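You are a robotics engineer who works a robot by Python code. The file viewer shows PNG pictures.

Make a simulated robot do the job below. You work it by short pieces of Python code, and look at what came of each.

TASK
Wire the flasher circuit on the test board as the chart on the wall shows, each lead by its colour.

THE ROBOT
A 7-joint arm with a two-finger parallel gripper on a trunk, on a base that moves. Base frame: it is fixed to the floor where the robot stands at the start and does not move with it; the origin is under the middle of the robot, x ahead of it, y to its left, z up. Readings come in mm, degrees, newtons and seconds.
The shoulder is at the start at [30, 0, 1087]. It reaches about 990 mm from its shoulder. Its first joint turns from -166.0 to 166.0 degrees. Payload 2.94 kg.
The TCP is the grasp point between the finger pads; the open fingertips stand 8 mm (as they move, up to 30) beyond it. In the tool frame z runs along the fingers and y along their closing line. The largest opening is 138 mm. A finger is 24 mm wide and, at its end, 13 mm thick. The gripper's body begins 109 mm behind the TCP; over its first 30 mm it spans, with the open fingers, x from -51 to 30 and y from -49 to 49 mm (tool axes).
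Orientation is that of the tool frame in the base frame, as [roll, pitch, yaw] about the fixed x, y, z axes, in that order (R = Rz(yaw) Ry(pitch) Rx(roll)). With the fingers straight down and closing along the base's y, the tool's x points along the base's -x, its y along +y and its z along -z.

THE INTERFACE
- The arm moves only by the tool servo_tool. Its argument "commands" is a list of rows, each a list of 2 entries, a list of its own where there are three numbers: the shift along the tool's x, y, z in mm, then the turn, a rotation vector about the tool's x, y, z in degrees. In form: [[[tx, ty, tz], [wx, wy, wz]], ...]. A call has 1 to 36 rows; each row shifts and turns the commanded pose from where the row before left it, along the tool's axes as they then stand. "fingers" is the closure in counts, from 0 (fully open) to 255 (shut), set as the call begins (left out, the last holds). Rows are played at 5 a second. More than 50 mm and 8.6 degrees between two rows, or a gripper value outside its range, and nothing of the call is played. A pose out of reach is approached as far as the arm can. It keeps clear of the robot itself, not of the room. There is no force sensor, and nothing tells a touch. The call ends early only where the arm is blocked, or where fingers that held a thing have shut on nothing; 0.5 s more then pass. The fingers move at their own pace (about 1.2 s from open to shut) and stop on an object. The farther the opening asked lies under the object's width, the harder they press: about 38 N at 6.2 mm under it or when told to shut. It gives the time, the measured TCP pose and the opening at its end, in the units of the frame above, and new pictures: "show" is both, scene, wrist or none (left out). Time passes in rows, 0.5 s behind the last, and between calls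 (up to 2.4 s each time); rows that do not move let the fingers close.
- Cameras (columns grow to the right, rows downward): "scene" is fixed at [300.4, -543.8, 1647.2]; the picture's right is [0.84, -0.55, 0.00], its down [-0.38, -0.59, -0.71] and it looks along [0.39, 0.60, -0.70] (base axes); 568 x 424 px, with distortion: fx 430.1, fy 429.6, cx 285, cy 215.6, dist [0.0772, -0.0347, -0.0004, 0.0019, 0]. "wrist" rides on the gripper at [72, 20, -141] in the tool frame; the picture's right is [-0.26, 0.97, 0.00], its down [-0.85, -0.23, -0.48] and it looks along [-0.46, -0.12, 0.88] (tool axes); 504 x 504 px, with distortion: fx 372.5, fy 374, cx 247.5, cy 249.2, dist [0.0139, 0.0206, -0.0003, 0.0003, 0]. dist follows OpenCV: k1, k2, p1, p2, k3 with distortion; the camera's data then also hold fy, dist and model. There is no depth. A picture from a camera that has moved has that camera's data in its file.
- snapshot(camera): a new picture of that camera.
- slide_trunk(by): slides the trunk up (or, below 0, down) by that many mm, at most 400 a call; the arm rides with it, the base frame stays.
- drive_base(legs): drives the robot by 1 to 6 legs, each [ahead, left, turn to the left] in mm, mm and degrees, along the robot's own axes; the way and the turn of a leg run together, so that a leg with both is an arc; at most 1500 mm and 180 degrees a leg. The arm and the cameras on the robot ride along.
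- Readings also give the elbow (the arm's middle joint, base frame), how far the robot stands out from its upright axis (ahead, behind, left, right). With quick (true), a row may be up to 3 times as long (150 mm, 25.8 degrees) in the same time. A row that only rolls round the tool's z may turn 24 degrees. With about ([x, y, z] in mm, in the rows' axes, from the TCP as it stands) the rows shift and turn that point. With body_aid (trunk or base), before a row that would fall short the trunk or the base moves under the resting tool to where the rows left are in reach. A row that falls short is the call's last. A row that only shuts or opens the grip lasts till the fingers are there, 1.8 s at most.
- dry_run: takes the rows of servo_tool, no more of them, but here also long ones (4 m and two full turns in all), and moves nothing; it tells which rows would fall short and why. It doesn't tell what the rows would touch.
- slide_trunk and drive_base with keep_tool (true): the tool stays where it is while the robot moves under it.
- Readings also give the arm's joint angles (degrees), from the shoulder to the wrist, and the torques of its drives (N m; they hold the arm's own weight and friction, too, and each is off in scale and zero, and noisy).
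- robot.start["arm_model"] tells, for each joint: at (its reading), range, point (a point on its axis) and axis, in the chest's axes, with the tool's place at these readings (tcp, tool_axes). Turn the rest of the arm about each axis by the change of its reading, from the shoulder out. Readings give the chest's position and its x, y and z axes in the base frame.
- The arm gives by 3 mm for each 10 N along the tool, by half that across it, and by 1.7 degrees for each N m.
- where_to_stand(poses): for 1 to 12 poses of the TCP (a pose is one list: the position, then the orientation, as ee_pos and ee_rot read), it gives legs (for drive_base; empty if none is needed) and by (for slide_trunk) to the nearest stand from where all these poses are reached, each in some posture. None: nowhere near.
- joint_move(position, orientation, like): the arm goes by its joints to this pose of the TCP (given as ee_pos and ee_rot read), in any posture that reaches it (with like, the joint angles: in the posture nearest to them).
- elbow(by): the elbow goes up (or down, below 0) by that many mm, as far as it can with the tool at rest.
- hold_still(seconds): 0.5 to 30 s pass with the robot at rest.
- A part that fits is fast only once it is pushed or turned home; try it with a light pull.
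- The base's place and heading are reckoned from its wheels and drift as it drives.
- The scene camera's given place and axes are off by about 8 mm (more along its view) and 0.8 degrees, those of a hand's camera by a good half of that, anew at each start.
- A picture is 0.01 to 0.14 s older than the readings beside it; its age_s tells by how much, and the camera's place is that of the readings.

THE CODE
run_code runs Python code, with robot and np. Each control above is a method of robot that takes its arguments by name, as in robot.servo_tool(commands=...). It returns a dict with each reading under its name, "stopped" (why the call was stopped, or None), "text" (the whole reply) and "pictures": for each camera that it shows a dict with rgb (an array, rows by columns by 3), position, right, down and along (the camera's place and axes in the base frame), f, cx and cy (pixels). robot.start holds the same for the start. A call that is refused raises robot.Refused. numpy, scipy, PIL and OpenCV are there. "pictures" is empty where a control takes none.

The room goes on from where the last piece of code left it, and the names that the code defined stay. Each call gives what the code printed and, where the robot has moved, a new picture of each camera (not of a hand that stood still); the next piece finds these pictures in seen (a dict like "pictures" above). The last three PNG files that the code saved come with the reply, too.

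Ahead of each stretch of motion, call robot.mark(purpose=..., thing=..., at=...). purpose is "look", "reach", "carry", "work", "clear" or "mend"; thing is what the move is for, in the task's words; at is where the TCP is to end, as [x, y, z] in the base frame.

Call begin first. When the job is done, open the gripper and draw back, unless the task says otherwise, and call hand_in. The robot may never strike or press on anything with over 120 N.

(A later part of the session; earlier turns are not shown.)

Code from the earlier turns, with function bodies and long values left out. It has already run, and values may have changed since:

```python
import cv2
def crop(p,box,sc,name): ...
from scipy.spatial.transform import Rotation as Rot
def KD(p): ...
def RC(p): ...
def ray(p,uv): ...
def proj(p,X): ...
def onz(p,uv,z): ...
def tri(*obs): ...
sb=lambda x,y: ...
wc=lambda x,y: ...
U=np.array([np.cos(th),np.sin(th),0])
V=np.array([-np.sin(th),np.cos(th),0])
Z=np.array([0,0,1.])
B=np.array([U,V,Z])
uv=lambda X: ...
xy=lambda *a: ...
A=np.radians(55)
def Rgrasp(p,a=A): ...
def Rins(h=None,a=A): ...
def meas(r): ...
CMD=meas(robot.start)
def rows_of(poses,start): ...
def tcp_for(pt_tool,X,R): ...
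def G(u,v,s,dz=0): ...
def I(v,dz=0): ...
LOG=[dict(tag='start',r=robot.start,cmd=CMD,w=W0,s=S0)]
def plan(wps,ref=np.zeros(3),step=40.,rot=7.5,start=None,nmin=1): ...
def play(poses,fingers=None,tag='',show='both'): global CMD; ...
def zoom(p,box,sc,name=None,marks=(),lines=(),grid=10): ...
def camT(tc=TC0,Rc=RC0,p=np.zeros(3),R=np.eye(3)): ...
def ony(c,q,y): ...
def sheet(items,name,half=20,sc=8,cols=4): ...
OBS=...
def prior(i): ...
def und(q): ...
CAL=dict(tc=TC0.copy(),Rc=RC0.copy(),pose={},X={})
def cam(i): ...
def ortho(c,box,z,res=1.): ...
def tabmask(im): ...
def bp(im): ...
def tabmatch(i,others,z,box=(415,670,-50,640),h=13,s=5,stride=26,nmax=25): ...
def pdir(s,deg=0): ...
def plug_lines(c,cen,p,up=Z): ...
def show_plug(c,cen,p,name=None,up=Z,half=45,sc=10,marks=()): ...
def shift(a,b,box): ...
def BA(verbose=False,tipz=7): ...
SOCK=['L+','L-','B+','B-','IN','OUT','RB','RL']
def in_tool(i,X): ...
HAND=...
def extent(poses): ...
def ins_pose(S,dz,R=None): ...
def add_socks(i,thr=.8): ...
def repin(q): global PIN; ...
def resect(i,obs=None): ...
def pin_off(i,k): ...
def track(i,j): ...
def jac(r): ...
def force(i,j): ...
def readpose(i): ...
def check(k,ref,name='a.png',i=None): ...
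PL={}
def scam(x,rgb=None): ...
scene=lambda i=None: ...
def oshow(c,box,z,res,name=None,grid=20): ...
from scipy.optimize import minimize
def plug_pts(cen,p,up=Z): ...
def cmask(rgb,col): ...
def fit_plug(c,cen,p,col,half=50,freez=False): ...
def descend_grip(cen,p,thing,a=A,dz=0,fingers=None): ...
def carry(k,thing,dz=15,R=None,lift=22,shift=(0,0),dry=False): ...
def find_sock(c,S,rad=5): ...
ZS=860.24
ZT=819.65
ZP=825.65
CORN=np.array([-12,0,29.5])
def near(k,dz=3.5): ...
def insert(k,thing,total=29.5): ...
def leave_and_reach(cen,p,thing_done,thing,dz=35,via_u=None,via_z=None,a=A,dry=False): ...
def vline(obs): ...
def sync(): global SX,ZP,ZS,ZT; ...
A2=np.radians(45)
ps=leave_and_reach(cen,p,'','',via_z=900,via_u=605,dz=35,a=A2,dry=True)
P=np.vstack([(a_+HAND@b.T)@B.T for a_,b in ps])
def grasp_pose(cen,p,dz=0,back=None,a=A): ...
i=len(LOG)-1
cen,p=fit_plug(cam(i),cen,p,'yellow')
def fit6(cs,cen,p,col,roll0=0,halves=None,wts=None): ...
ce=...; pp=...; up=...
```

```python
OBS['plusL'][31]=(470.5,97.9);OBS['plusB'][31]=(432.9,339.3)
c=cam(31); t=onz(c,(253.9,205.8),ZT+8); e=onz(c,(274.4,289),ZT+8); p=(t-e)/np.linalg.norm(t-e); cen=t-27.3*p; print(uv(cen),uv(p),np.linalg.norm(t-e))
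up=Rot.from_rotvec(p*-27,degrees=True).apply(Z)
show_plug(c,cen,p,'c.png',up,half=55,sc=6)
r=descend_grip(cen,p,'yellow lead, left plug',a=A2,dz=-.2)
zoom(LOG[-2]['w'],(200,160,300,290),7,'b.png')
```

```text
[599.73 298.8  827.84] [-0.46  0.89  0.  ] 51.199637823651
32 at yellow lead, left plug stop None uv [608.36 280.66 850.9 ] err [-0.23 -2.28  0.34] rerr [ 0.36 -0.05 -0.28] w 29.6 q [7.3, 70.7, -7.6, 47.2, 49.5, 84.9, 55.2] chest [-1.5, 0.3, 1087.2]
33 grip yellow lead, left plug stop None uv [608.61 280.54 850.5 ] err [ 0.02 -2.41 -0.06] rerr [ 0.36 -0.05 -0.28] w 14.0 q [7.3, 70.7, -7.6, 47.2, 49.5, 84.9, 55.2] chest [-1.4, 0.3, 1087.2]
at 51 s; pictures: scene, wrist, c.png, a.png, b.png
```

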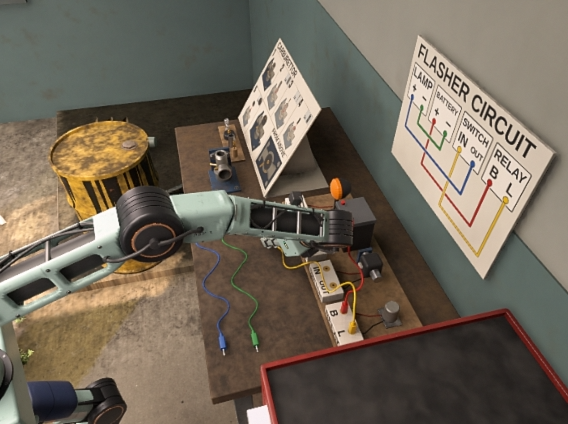

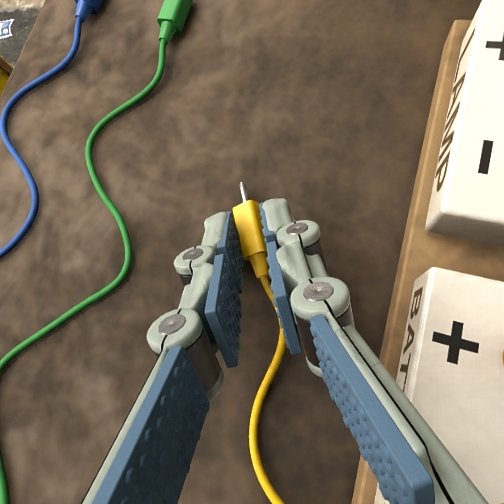

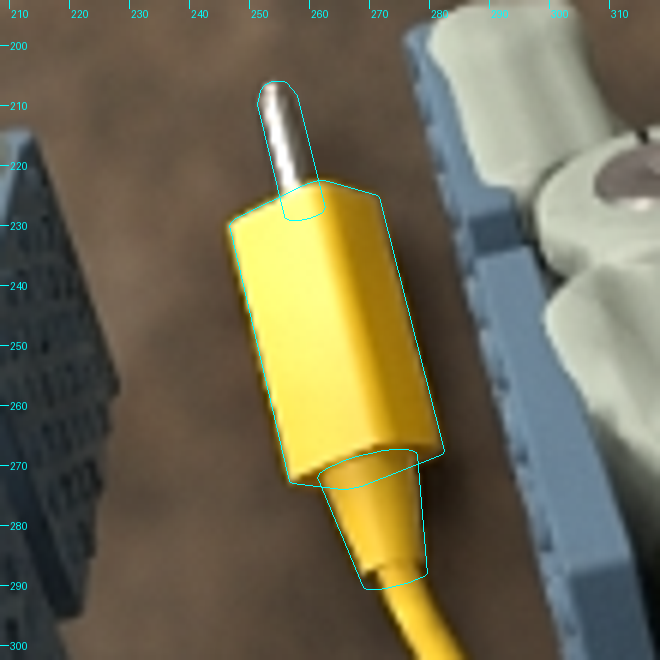

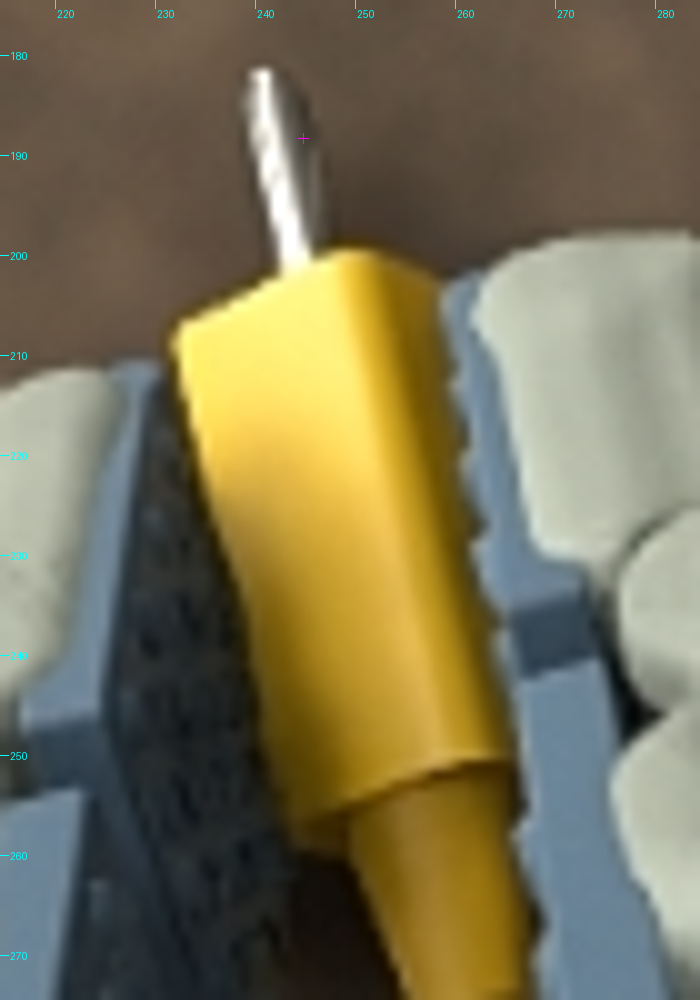

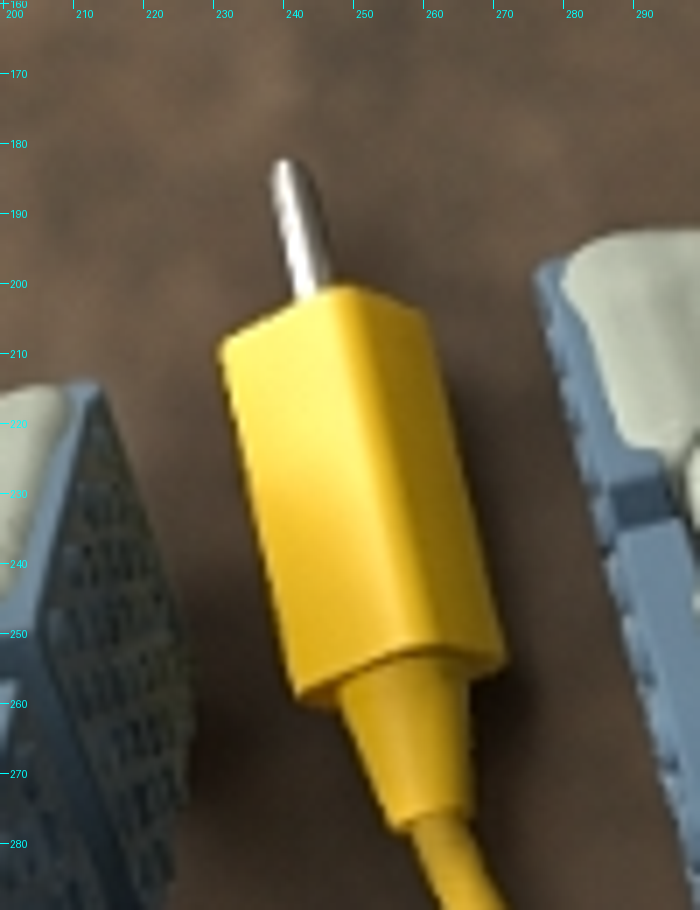

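```python
tabmatch(33,[31,3,2],ZT,nmax=8); OBS['plusB'][33]=(455,341.8); BA(); sync()
PIN=in_tool(33,onz(cam(33),(241.2,181.0),ZT+8.2)); print('PIN',PIN)
sheet([(cam(33),OBS[k][33],k) for k in('plusB',)],'c.png',half=18)
hdir=lambda deg: Rot.from_rotvec([0,0,deg],degrees=True).apply(-U)
carry('IN','yellow lead plug to SWITCH IN',dz=18,R=Rins(hdir(20),A2),lift=40,shift=(5,-5),dry=True);
```

```text
table matches 8
cam [ 2.29 -0.81  8.09 -0.2  -0.24  0.25] sd [0.29 0.27 0.32 0.06 0.06 0.05 0.39] table 819.93 rms 0.12 cost 46.2
fingers [-0.2  -0.59] [ -0.05   1.14   6.32 -25.61  -0.  ] [ 0.18  1.89 28.35 -4.32  0.16]
L+ [706.82 383.84 860.56] [0.41 0.28 0.41] 0.12
B- [706.82 220.15 860.56] [0.43 0.38 0.42] 0.05
L- [706.8  335.98 860.56] [0.45 0.26 0.42] 0.04
B+ [706.72 268.14 860.56] [0.44 0.3  0.42] 0.04
OUT [706.81 104.19 860.57] [0.48 0.29 0.41] 0.06
IN [707.03 152.12 860.56] [0.57 0.35 0.42] 0.09
RB [706.57  36.46 860.57] [0.43 0.36 0.42] 0.15
RL [706.59 -11.47 860.55] [0.41 0.46 0.41] 0.28
22 fit-cmd [-0.32  0.8  -0.23] [0.01 0.01 0.09] ee-cmd [-0.51 -0.11 -1.3 ] cam-cmd [-0.54  0.66  0.08]
24 fit-cmd [ 0.72 -1.13 -0.82] [-0.02 -0.05 -0.1 ] ee-cmd [ 0.66 -1.74 -1.26] cam-cmd [ 0.32 -0.84 -0.97]
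25 fit-cmd [-0.13 -0.57 -1.49] [ 0.09 -0.21  0.04] ee-cmd [-0.1  -1.38 -0.97] cam-cmd [-0.66 -1.   -2.94]
26 fit-cmd [ 0.3  -1.39 -1.47] [ 0.05 -0.16  0.05] ee-cmd [ 1.85 -2.34 -1.55] cam-cmd [-0.76 -1.81 -2.72]
31 fit-cmd [ 0.29 -1.7  -0.35] [ 0.13 -0.01  0.1 ] ee-cmd [-0.45 -3.01 -0.23] cam-cmd [ 1.28 -2.49 -0.49]
33 fit-cmd [ 0.94 -1.47 -0.38] [ 0.3  -0.12 -0.3 ] ee-cmd [ 0.02 -2.41 -0.06] cam-cmd [ 0.95 -2.29 -1.92]
PIN [17.31 -0.3  48.74]
hand extent [418.06   2.42 914.7 ] [ 782.08  287.74 1292.43] rows 17
every row is in reach
[[588.1  321.59 851.46]
 [592.01 315.05 870.75]
 [596.92 307.41 883.73]
 [602.62 298.9  894.58]
 [608.97 289.67 903.34]
 [615.83 279.85 910.07]
 [623.05 269.59 914.82]
 [630.5  259.02 917.63]
 [638.02 248.28 918.56]
 [645.8  237.19 917.97]
 [654.07 225.51 916.12]
 [662.8  213.27 912.9 ]
 [671.96 200.51 908.2 ]
 [681.53 187.24 901.92]
 [691.48 173.51 893.95]
 [701.77 159.35 884.16]
 [707.03 152.12 878.56]]
at 51 s; pictures: scene, wrist, c.png
```

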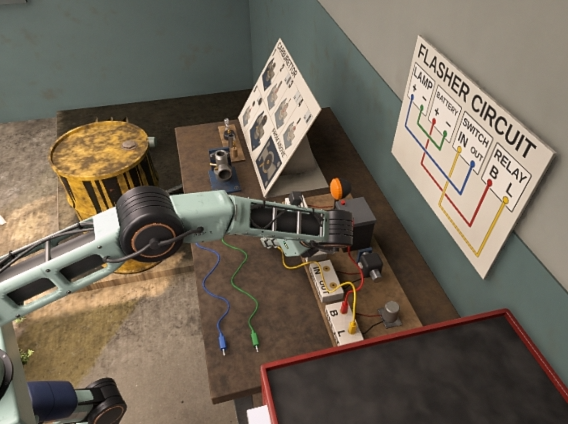

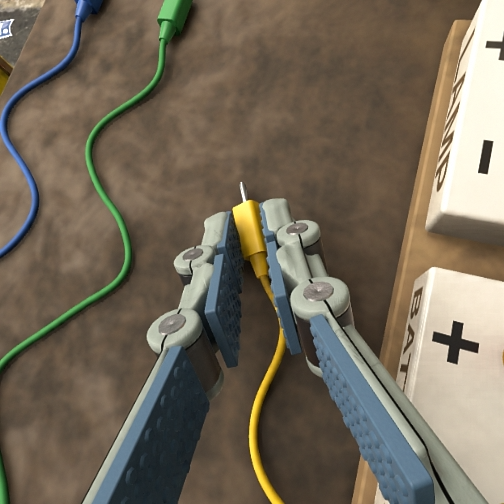

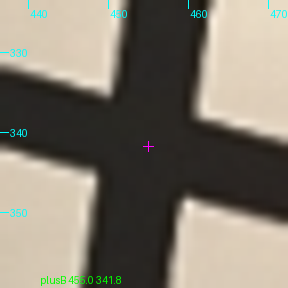

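```python
carry('IN','yellow lead plug to SWITCH IN',dz=18,R=Rins(hdir(20),A2),lift=36,shift=(5,-5))
```

```text
hand extent [418.06   2.42 914.8 ] [ 782.08  287.74 1288.5 ] rows 17
every row is in reach
34 over IN stop None uv [687.06 142.53 926.5 ] err [ 1.02 -2.26  1.23] rerr [ 0.13 -0.16 -0.07] w 13.7 q [29.1, 36.5, 23.6, 106.0, 26.1, -4.9, -43.3] chest [-1.4, 0.3, 1086.4]
34 [('B-', [356.3, 138.1], 0.92), ('IN', [237.0, 148.0], 0.94), ('OUT', [141.8, 155.6], 0.94)]
resect ['B-', 'OUT', 'IN'] fit-cmd [-0.04 -1.43  0.89] cost 1.5
pin - socket [ 0.27 -1.39 18.97]
at 55 s; pictures: scene, wrist, a.png, b.png
```

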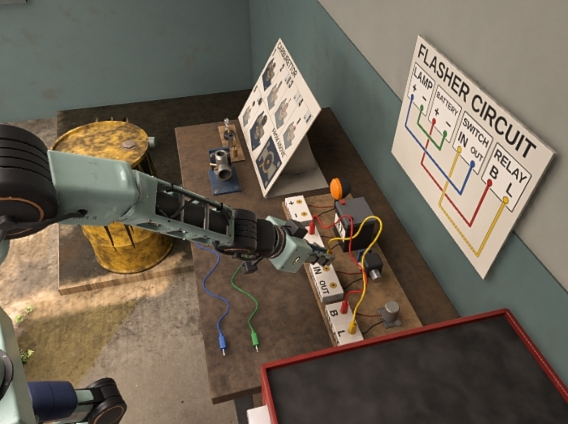

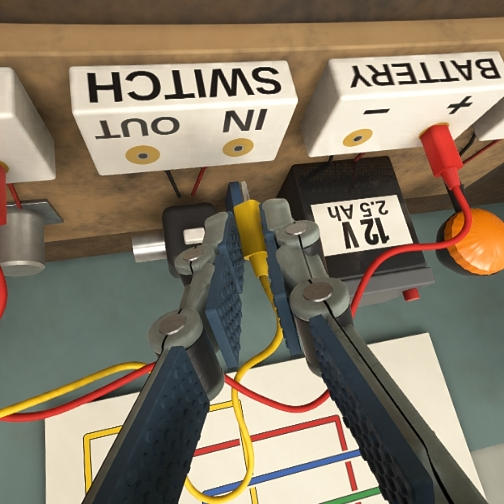

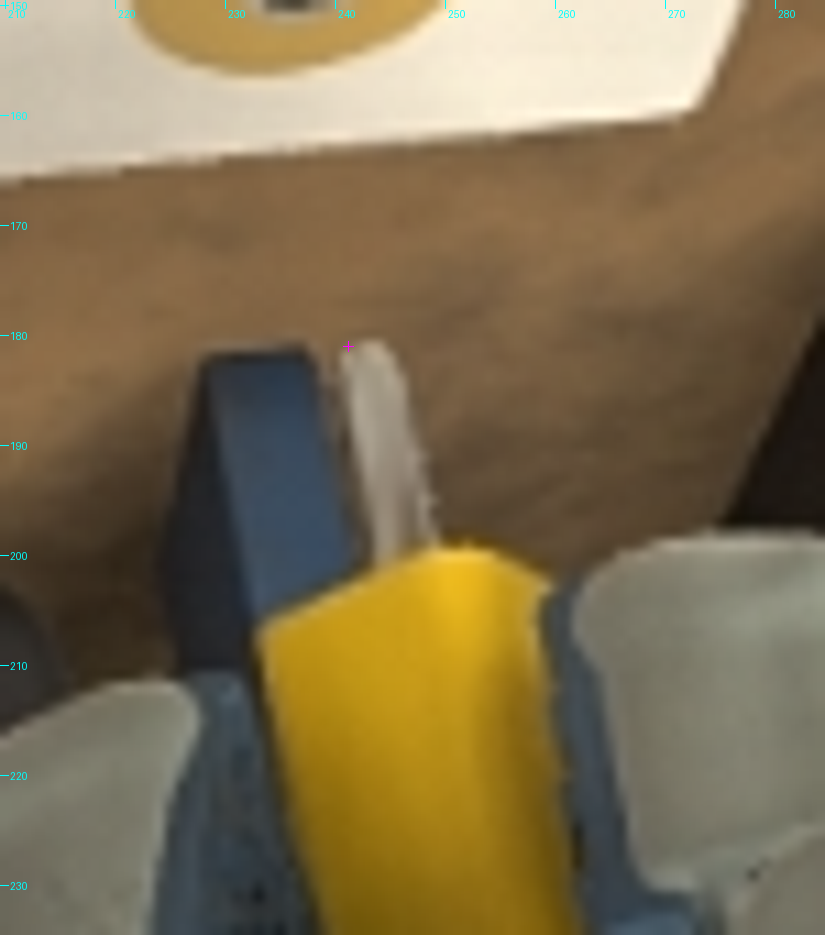

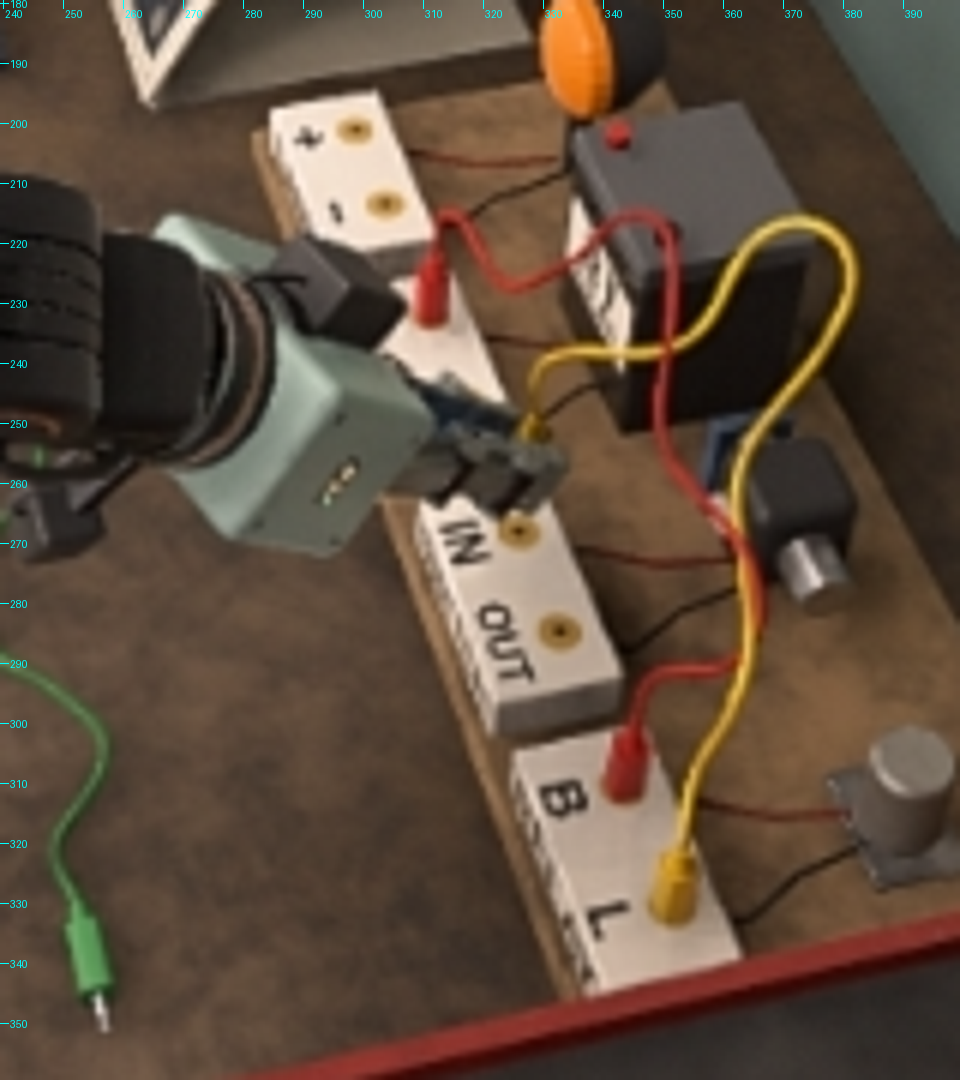

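```python
repin((243.0,180.4))
d=near('IN',3)
```

```text
PIN [17.34  0.65 48.85]
pin - socket [-0.01 -0.48 18.88]
35 near IN stop None uv [686.45 144.02 908.2 ] err [ 0.4  -1.26 -1.18] rerr [ 0.1  -0.07 -0.07] w 13.7 q [29.8, 38.8, 24.7, 106.0, 24.9, -7.0, -43.2] chest [-1.3, 0.3, 1086.4]
35 [('B-', [363.6, 164.9], 0.91), ('IN', [241.5, 177.0], 0.89), ('OUT', [143.5, 186.6], 0.93)]
resect ['B-', 'OUT', 'IN'] fit-cmd [ 0.3  -0.91 -0.29] cost 3.1
pin - socket [0.38 0.47 1.8 ]
at 56 s; pictures: scene, wrist, c.png
```

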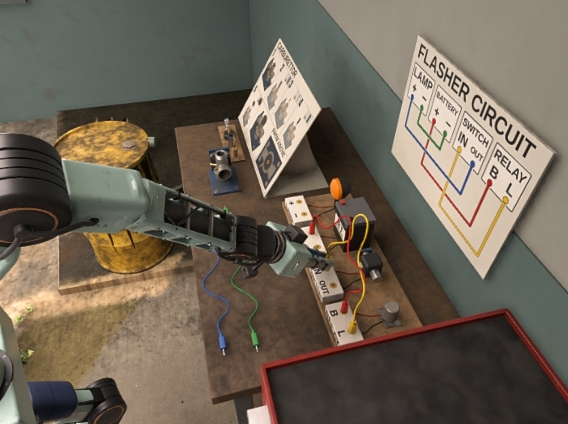

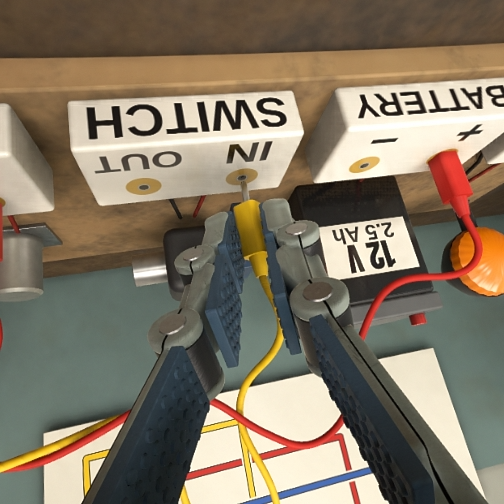

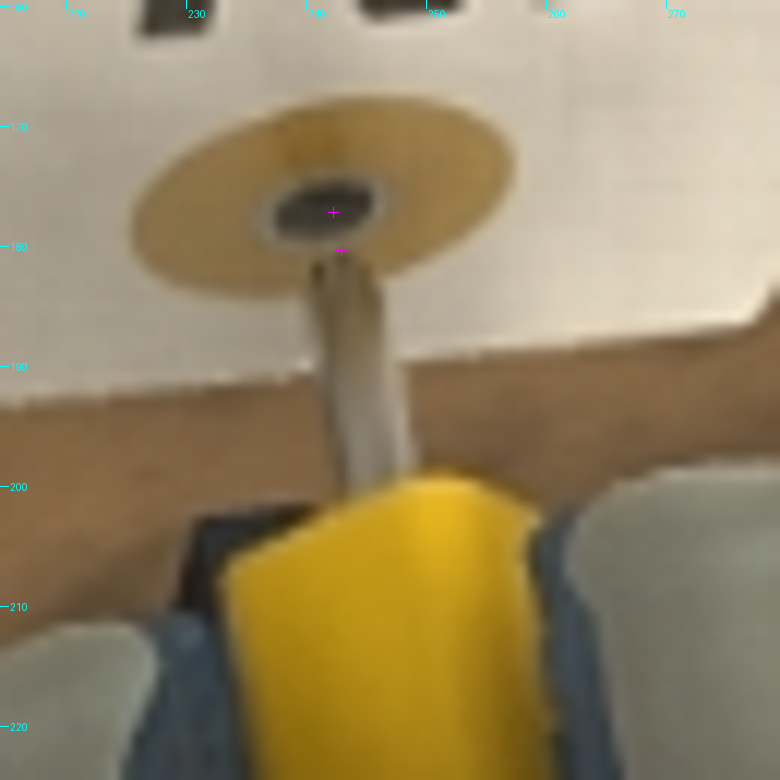

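```python
insert('IN','yellow lead plug into SWITCH IN',total=30.5)
```

```text
pin - socket [0.38 0.47 1.8 ]
36 enter IN stop None uv [684.78 143.34 899.6 ] err [-0.9  -1.46  0.01] rerr [ 0.2  -0.14 -0.1 ] w 13.7 q [30.7, 40.0, 25.7, 106.3, 24.0, -8.3, -43.2] chest [-1.6, 0.4, 1086.4]
track n 7 fit-cmd [-0.53 -1.19  1.67] cost 2.5
pin - socket [-0.94 -0.14 -5.97]
force on hand [-1.12  0.54  3.92] robot [1.6, 3.1, -0.1]
37 home IN stop None uv [686.55 144.05 891.7 ] err [ 0.87 -0.75 14.61] rerr [ 0.62 -1.9   0.29] w 13.7 q [34.1, 43.0, 30.0, 106.8, 23.4, -12.4, -45.9] chest [-2.0, 0.5, 1086.5]
track n 6 fit-cmd [ 0.31 -0.65 15.33] cost 3.5
pin - socket [  1.25   0.79 -14.11]
force on hand [-3.98 -0.59 26.35] robot [1.6, 3.1, -0.1]
NOT HOME?
at 58 s; pictures: scene, wrist, a.png, b.png
```

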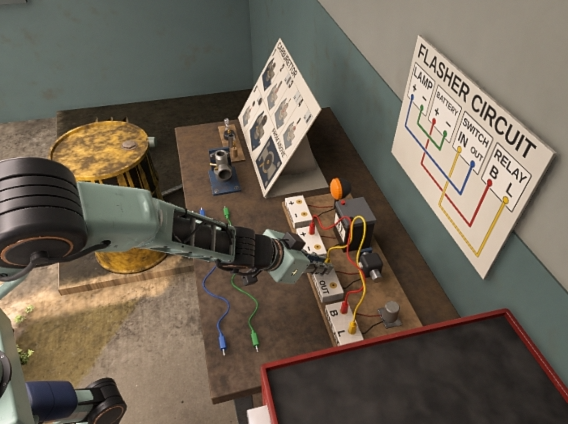

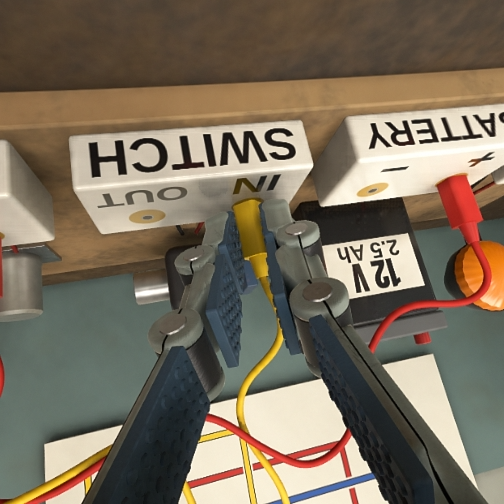

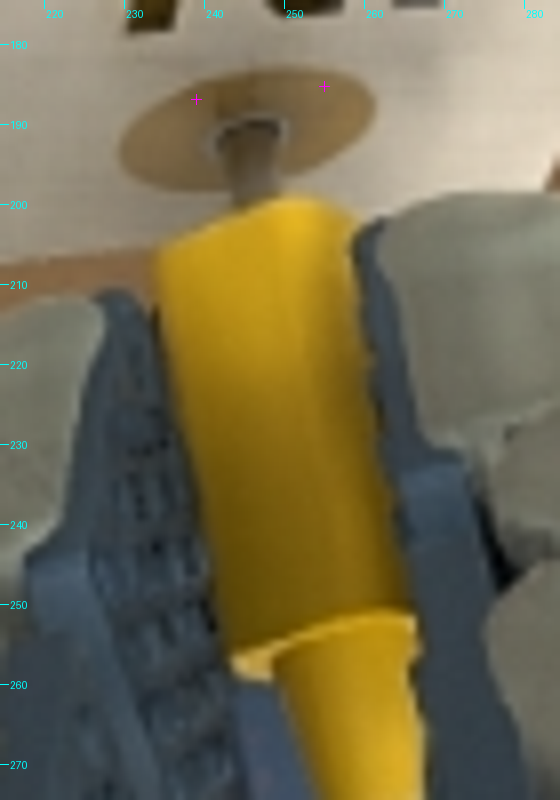

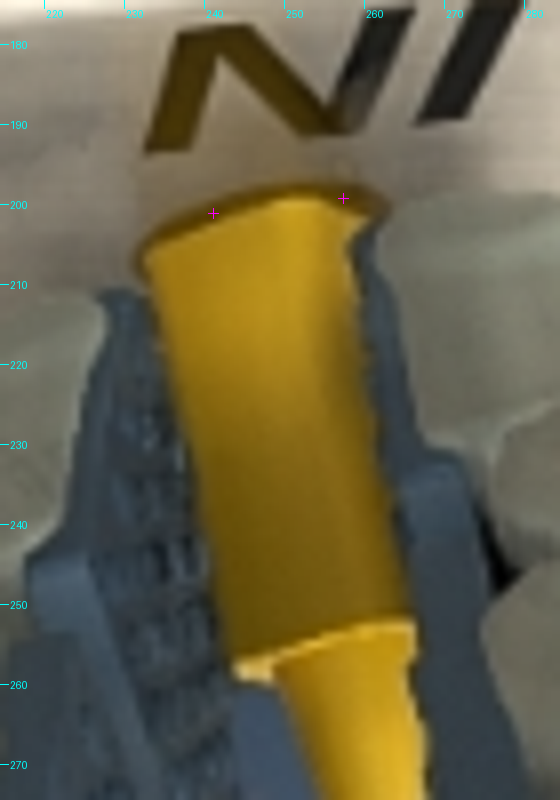

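```python
i=len(LOG)-1;c=cam(i)
show_plug(c,CAL['X']['IN']+13*Z,-Z,'a.png',up=hdir(-5),half=38,sc=12)
show_plug(c,CAL['X']['B+']+13*Z,-Z,'b.png',up=hdir(0),half=38,sc=12)
zoom(scene(-1),(290,235,350,295),14,'c.png')
p_,R_=CAL['pose'][i]; print('finger corner',uv(p_+R_@[12,7,29.3]),uv(p_+R_@[12,-7,29.3]),ZS)
```

```text
finger corner [696.06 155.23 863.65] [700.89 142.09 863.69] 860.5603498016113
at 58 s; pictures: a.png, b.png, c.png
```

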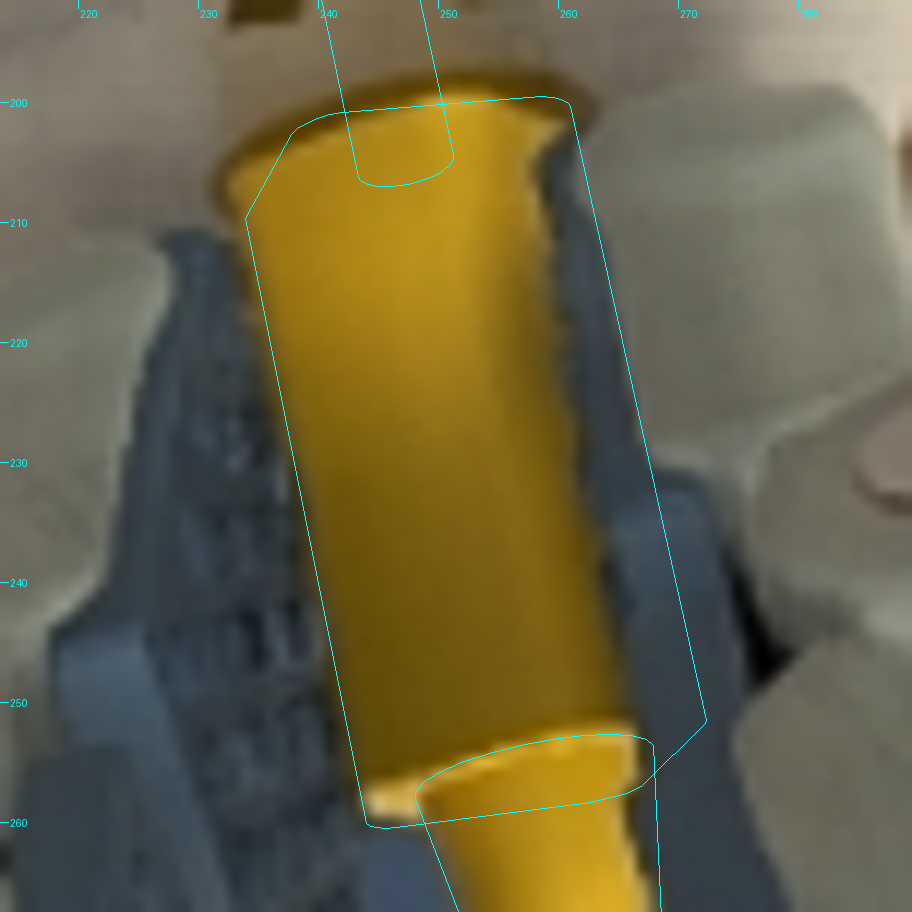

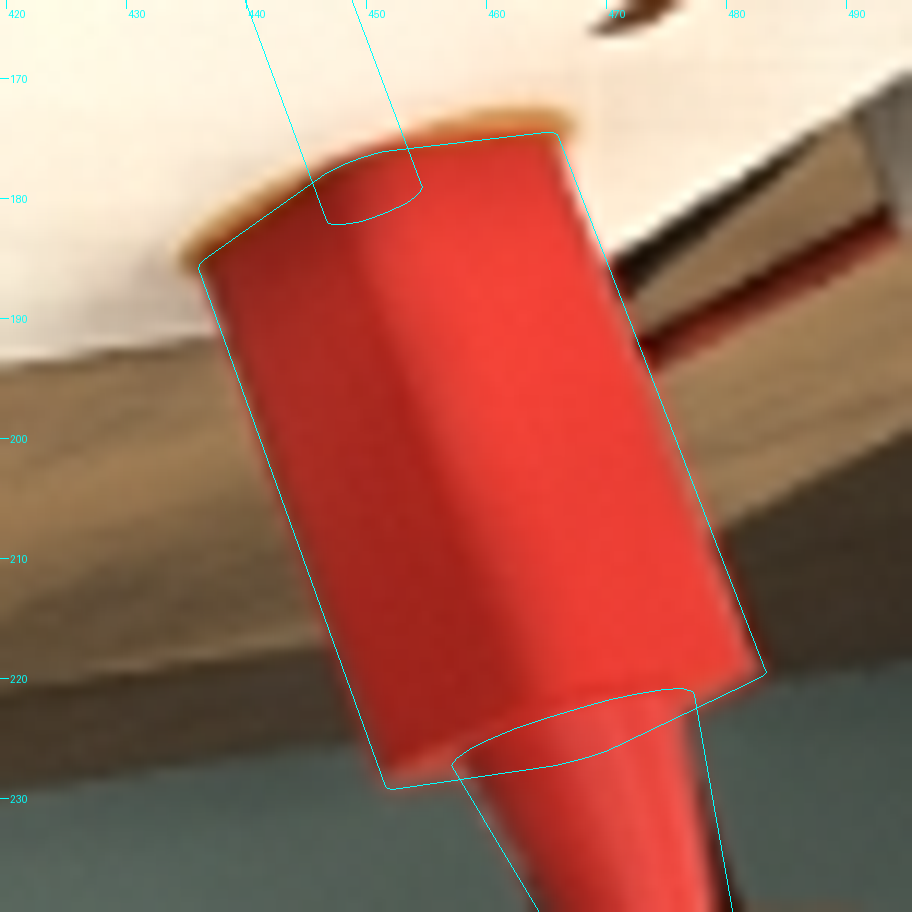

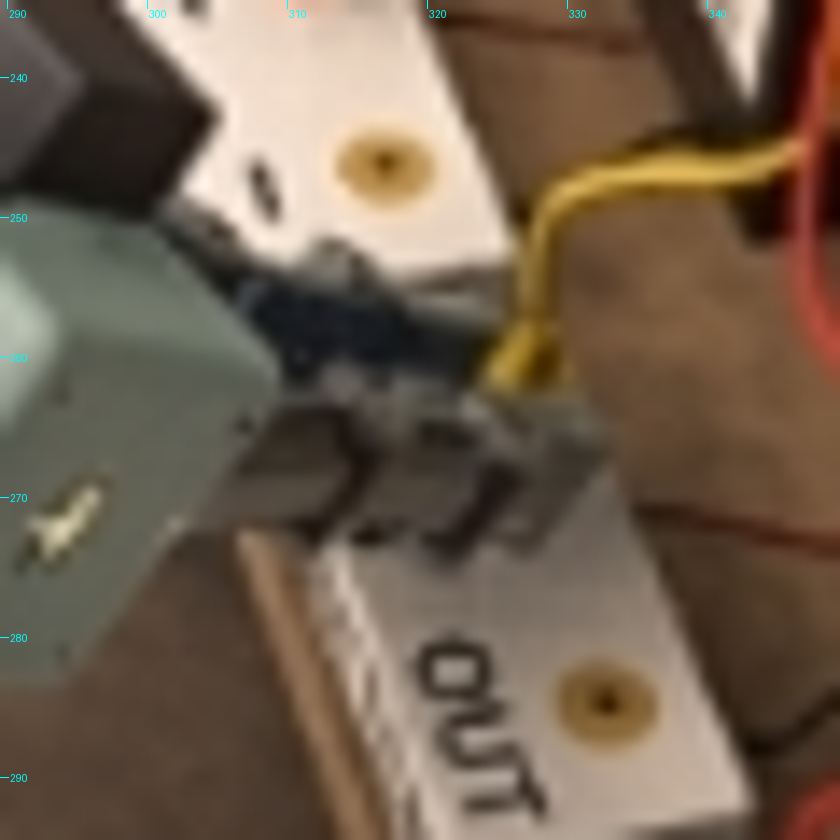

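```python
up=(CAL['pose'][len(LOG)-1][0]-CMD[0])[2]
r=play(plan([(CMD[0]+(up+3.5)*Z,CMD[1])],step=6),tag='pull IN')
d=check('IN',35,'b.png')
show_plug(cam(-1),CAL['X']['IN']+13*Z,-Z,'a.png',up=hdir(42),half=38,sc=10)
cen,p=fit_plug(cam(3),PL['gr_l']*[1,1,0]+ZP*Z,V,'green')
```

```text
38 pull IN stop None uv [686.2  144.14 891.9 ] err [ 0.52 -0.66 -4.02] rerr [0.23 0.19 0.04] w 13.7 q [31.6, 41.3, 26.9, 106.0, 25.5, -8.8, -45.7] chest [1.1, -0.0, 1086.0]
track n 5 fit-cmd [ 0.23 -0.59 -2.62] cost 2.9
pin - socket [ -0.5    0.59 -14.06]
force on hand [ 2.75  1.49 -3.28] robot [1.7, 3.1, -0.1]
green centre [514.17 425.14 825.93] dir [0. 1. 0.] moved [-0.6   0.13 -0.06] cost 66.0
at 59 s; pictures: scene, wrist, b.png, a.png
```

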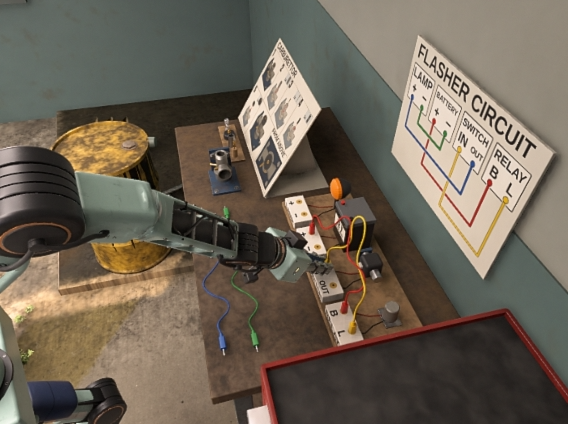

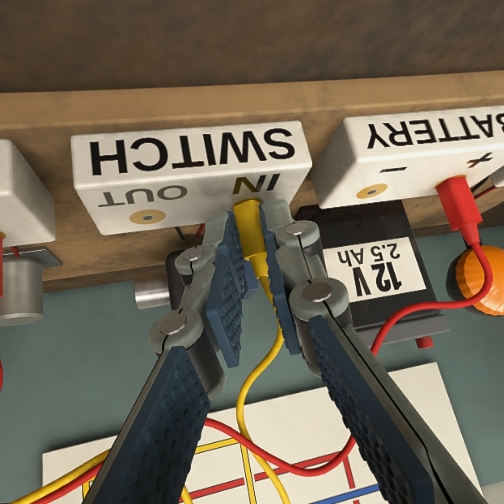

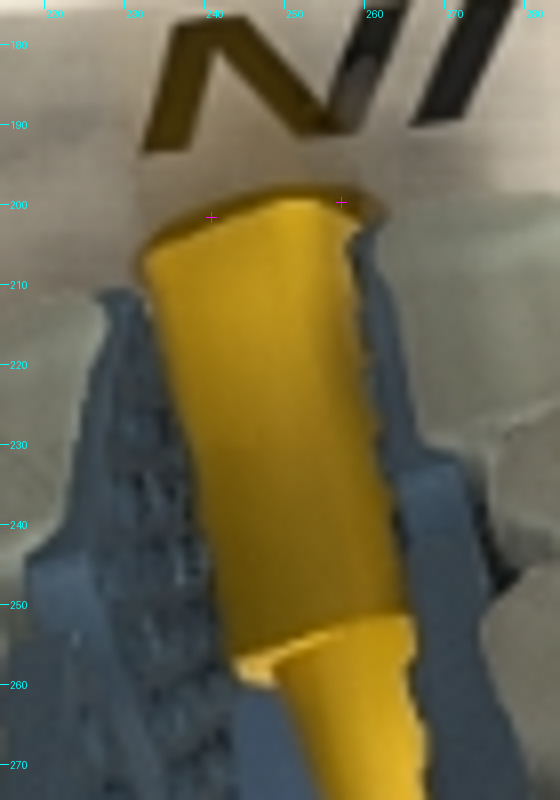

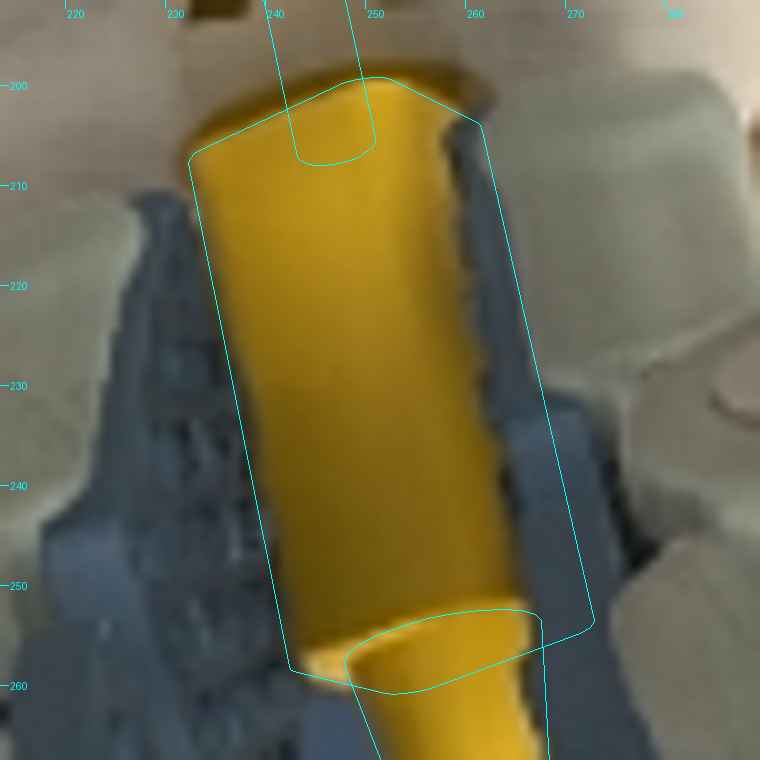

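```python
PL['gr_l']=cen
cen,p=fit_plug(cam(24),PL['gr_r']*[1,1,0]+ZP*Z,-V,'green')
oshow(scene(),(420,600,-20,140),ZP,.3,'c.png')
q=proj(scene(),cen); print(q,scene()['rgb'][int(q[1]),int(q[0])])
r=leave_and_reach(cen,p,'yellow lead plug in SWITCH IN','green lead, right plug',via_z=885,dz=30)
i=len(LOG)-1
tabmatch(i,[24,22],ZT,nmax=6)
cen,p=fit_plug(cam(i),cen,p,'green')
show_plug(cam(-1),cen,p,'a.png',half=60,sc=6)
zoom(scene(-1),(240,180,400,360),6,'b.png')
```

```text
green centre [513.42  35.2  825.93] dir [-0.01 -1.    0.  ] moved [-0.15  0.7  -0.56] cost 67.1
[254.34 338.85] [ 93 153  90]
hand extent [373.1  -15.27 898.92] [ 644.77  351.68 1248.28] rows 17
every row is in reach
39 release stop None uv [686.24 142.47 893.3 ] err [ 0.56 -2.34 -0.99] rerr [0.23 0.19 0.04] w 30.2 q [31.7, 41.3, 26.8, 106.0, 25.5, -8.6, -45.7] chest [0.6, -0.1, 1086.3]
40 hover green lead, right plug stop None uv [513.37  56.61 877.1 ] err [-0.27 -0.87 -1.08] rerr [ 0.1   0.23 -0.21] w 30.2 q [-27.8, 55.7, -26.3, 87.7, -27.6, 70.3, -47.3] chest [0.6, -1.1, 1086.7]
table matches 6
green centre [513.04  34.44 825.93] dir [-0.01 -1.    0.  ] moved [-0.39 -0.76 -0.11] cost 732.5
at 64 s; pictures: scene, wrist, c.png, a.png, b.png
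```

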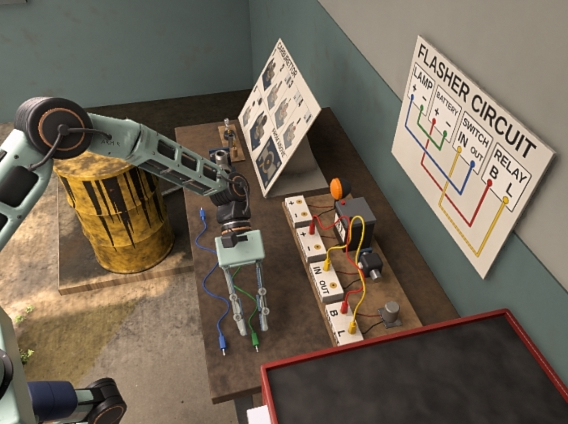

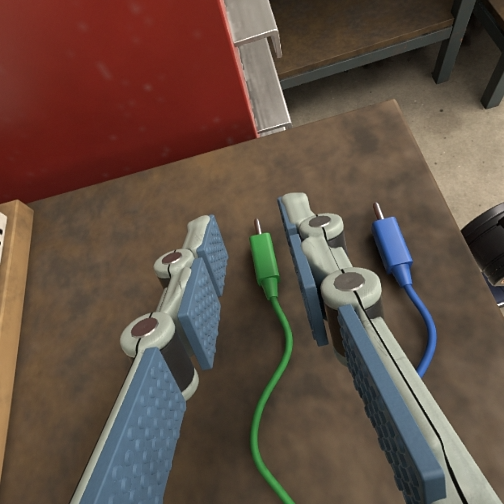

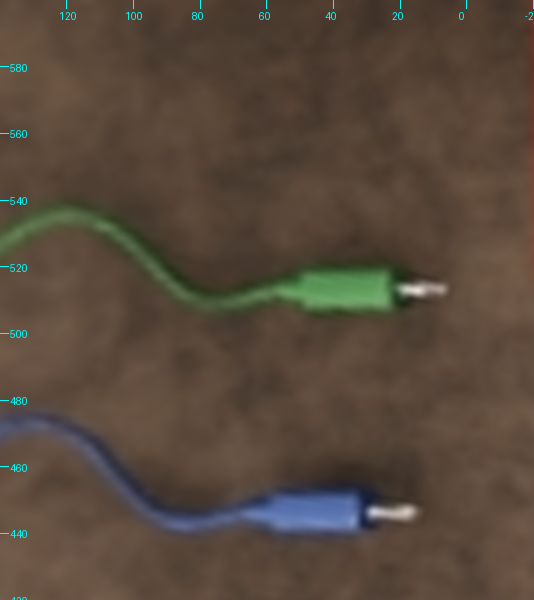

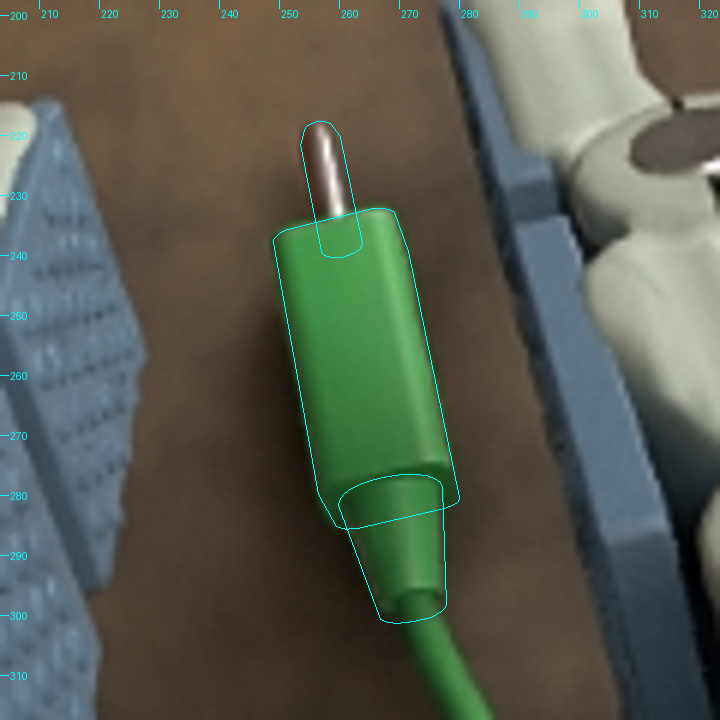

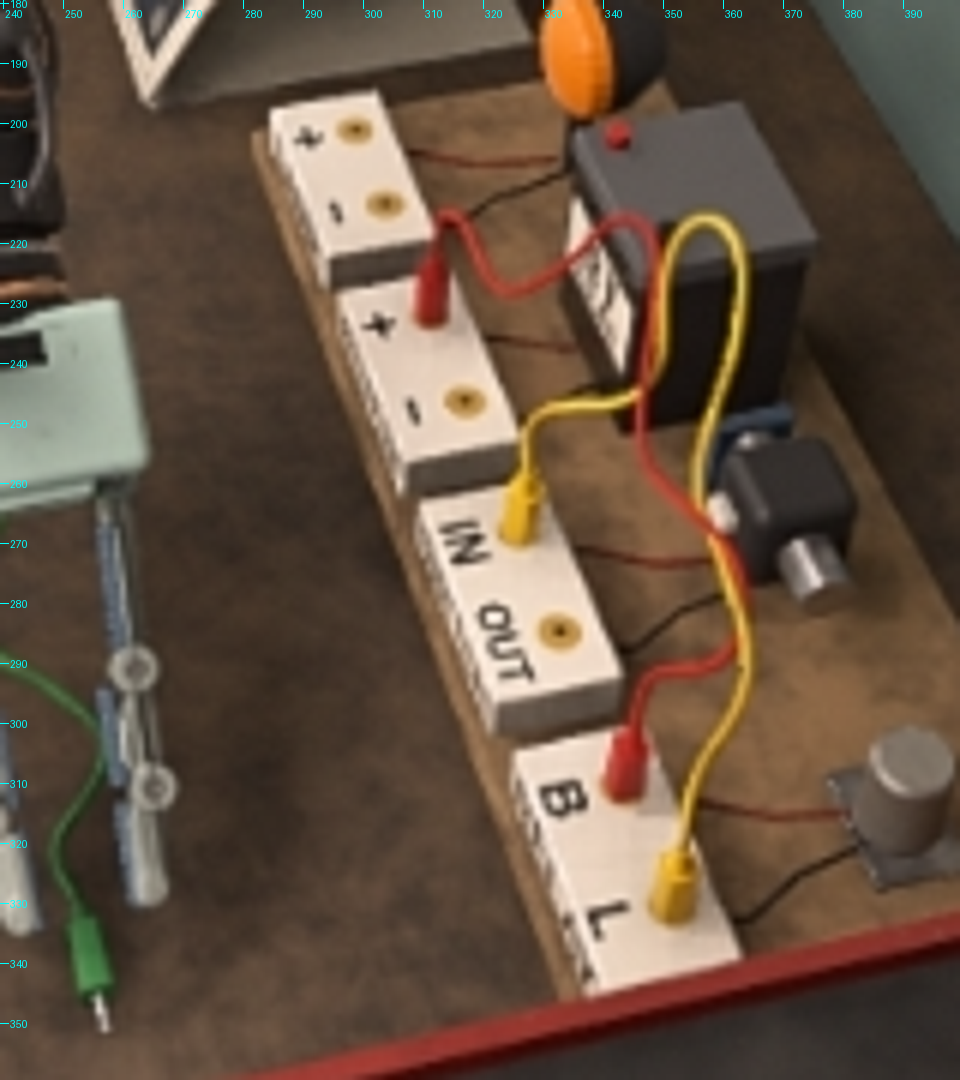

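```python
def table_resect(i,refs,nmax=14):
    tabmatch(i,refs,ZT,nmax=nmax)
    ks=[k for k in OBS if k.startswith('T_%d_'%i)]
    for k in ks: CAL['X'][k]=np.mean([onz(cam(j),q,ZT) for j,q in OBS[k].items() if j!=i],0)
    if ks: resect(i)
table_resect(40,[24,22]); cen,p=fit_plug(cam(40),cen,p,'green')
r=descend_grip(cen,p,'green lead, right plug')
table_resect(42,[40,24])
```

```text
table matches 12
resect ['T_40_44_629', 'T_40_226_668', 'T_40_70_655', 'T_40_31_655', 'T_40_226_642', 'T_40_187_668', 'T_40_96_668', 'T_40_135_668', 'T_40_161_668', 'T_40_44_603', 'T_40_31_564', 'T_40_70_629'] fit-cmd [ 0.14 -0.13 -1.54] cost 2.4
green centre [513.43  35.26 825.93] dir [-0.01 -1.    0.  ] moved [ 0.4   0.82 -0.02] cost 686.2
41 at green lead, right plug stop None uv [514.25  57.12 847.  ] err [ 0.69 -0.55 -2.41] rerr [ 0.3  -0.    0.15] w 30.2 q [-27.2, 59.0, -25.5, 86.8, -27.1, 68.5, -45.6] chest [0.7, -1.2, 1086.7]
42 grip green lead, right plug stop None uv [514.12  57.18 847.1 ] err [ 0.56 -0.49 -2.31] rerr [ 0.3  -0.    0.15] w 11.7 q [-27.3, 58.9, -25.5, 86.9, -27.1, 68.5, -45.6] chest [0.7, -1.2, 1086.7]
table matches 14
resect ['T_42_226_668', 'T_42_187_668', 'T_42_57_642', 'T_42_148_668', 'T_42_31_655', 'T_42_70_668', 'T_42_122_668', 'T_42_31_629', 'T_42_44_603', 'T_42_44_577', 'T_42_96_668', 'T_42_200_642', 'T_42_109_642', 'T_42_83_629'] fit-cmd [ 0.09 -0.31 -1.57] cost 2.0
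at 66 s; pictures: scene, wrist, a.png
```

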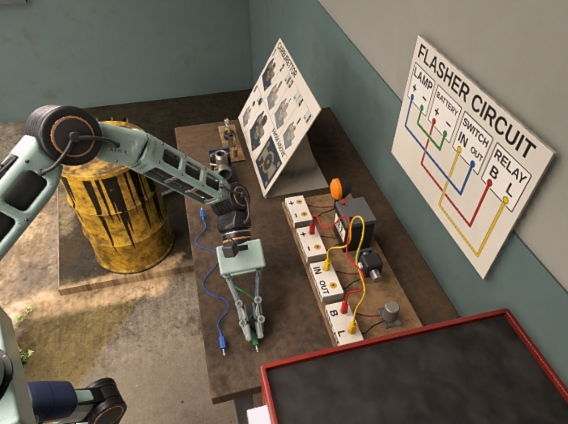

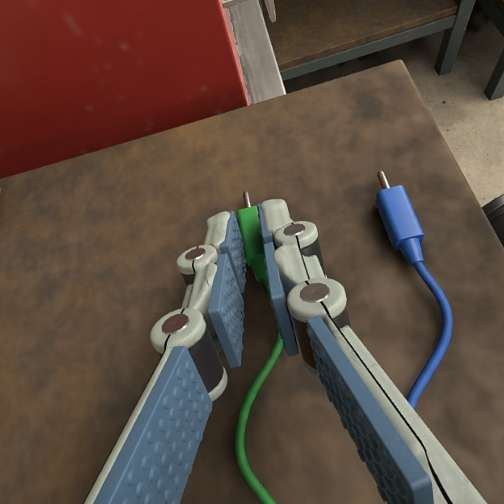

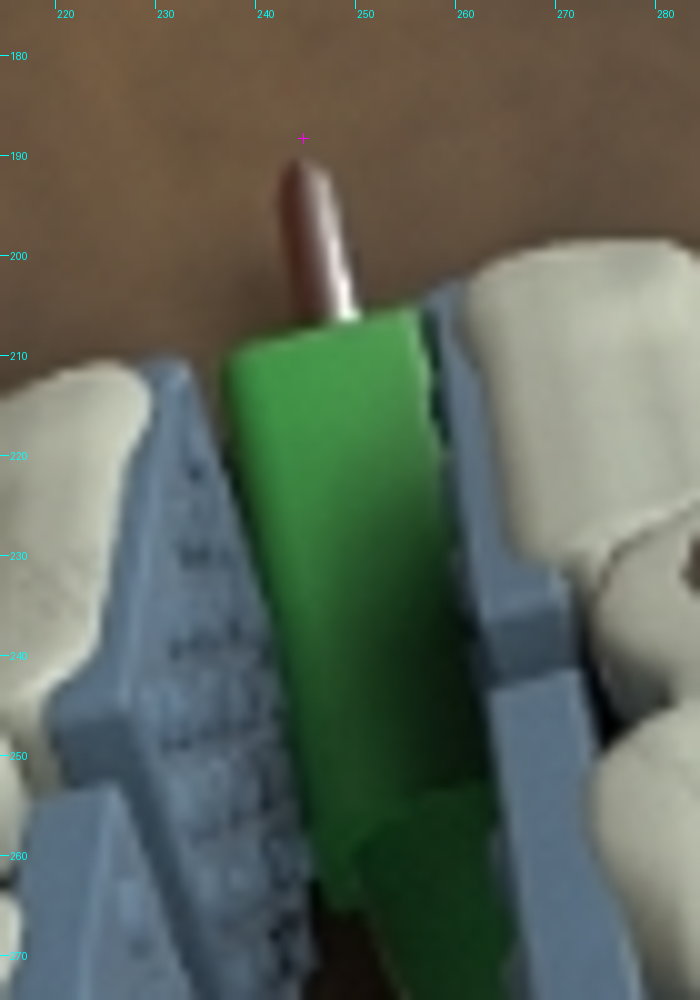

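```python
PIN=in_tool(42,onz(cam(42),(244.8,189.9),ZP+.6)); print('PIN',PIN)
carry('B-','green lead plug to BATTERY -',dz=15,shift=(-12,18))
```

```text
PIN [11.03 -0.19 52.55]
hand extent [451.01  97.38 894.53] [ 664.97  354.01 1273.72] rows 17
every row is in reach
43 over B- stop None uv [684.32 219.02 920.7 ] err [-1.4  -1.32 -4.23] rerr [ 0.16 -0.2  -0.02] w 11.7 q [-24.8, 42.6, -30.2, 91.4, 17.3, 18.0, 11.4] chest [0.7, -1.3, 1086.3]
43 [('B-', [244.0, 170.5], 0.95), ('OUT', [49.6, 223.3], 0.94)]
resect ['B-', 'OUT'] fit-cmd [-0.91 -1.45 -2.05] cost 1.3
pin - socket [-0.8  -1.43 13.  ]
at 69 s; pictures: scene, wrist, a.png, b.png
```

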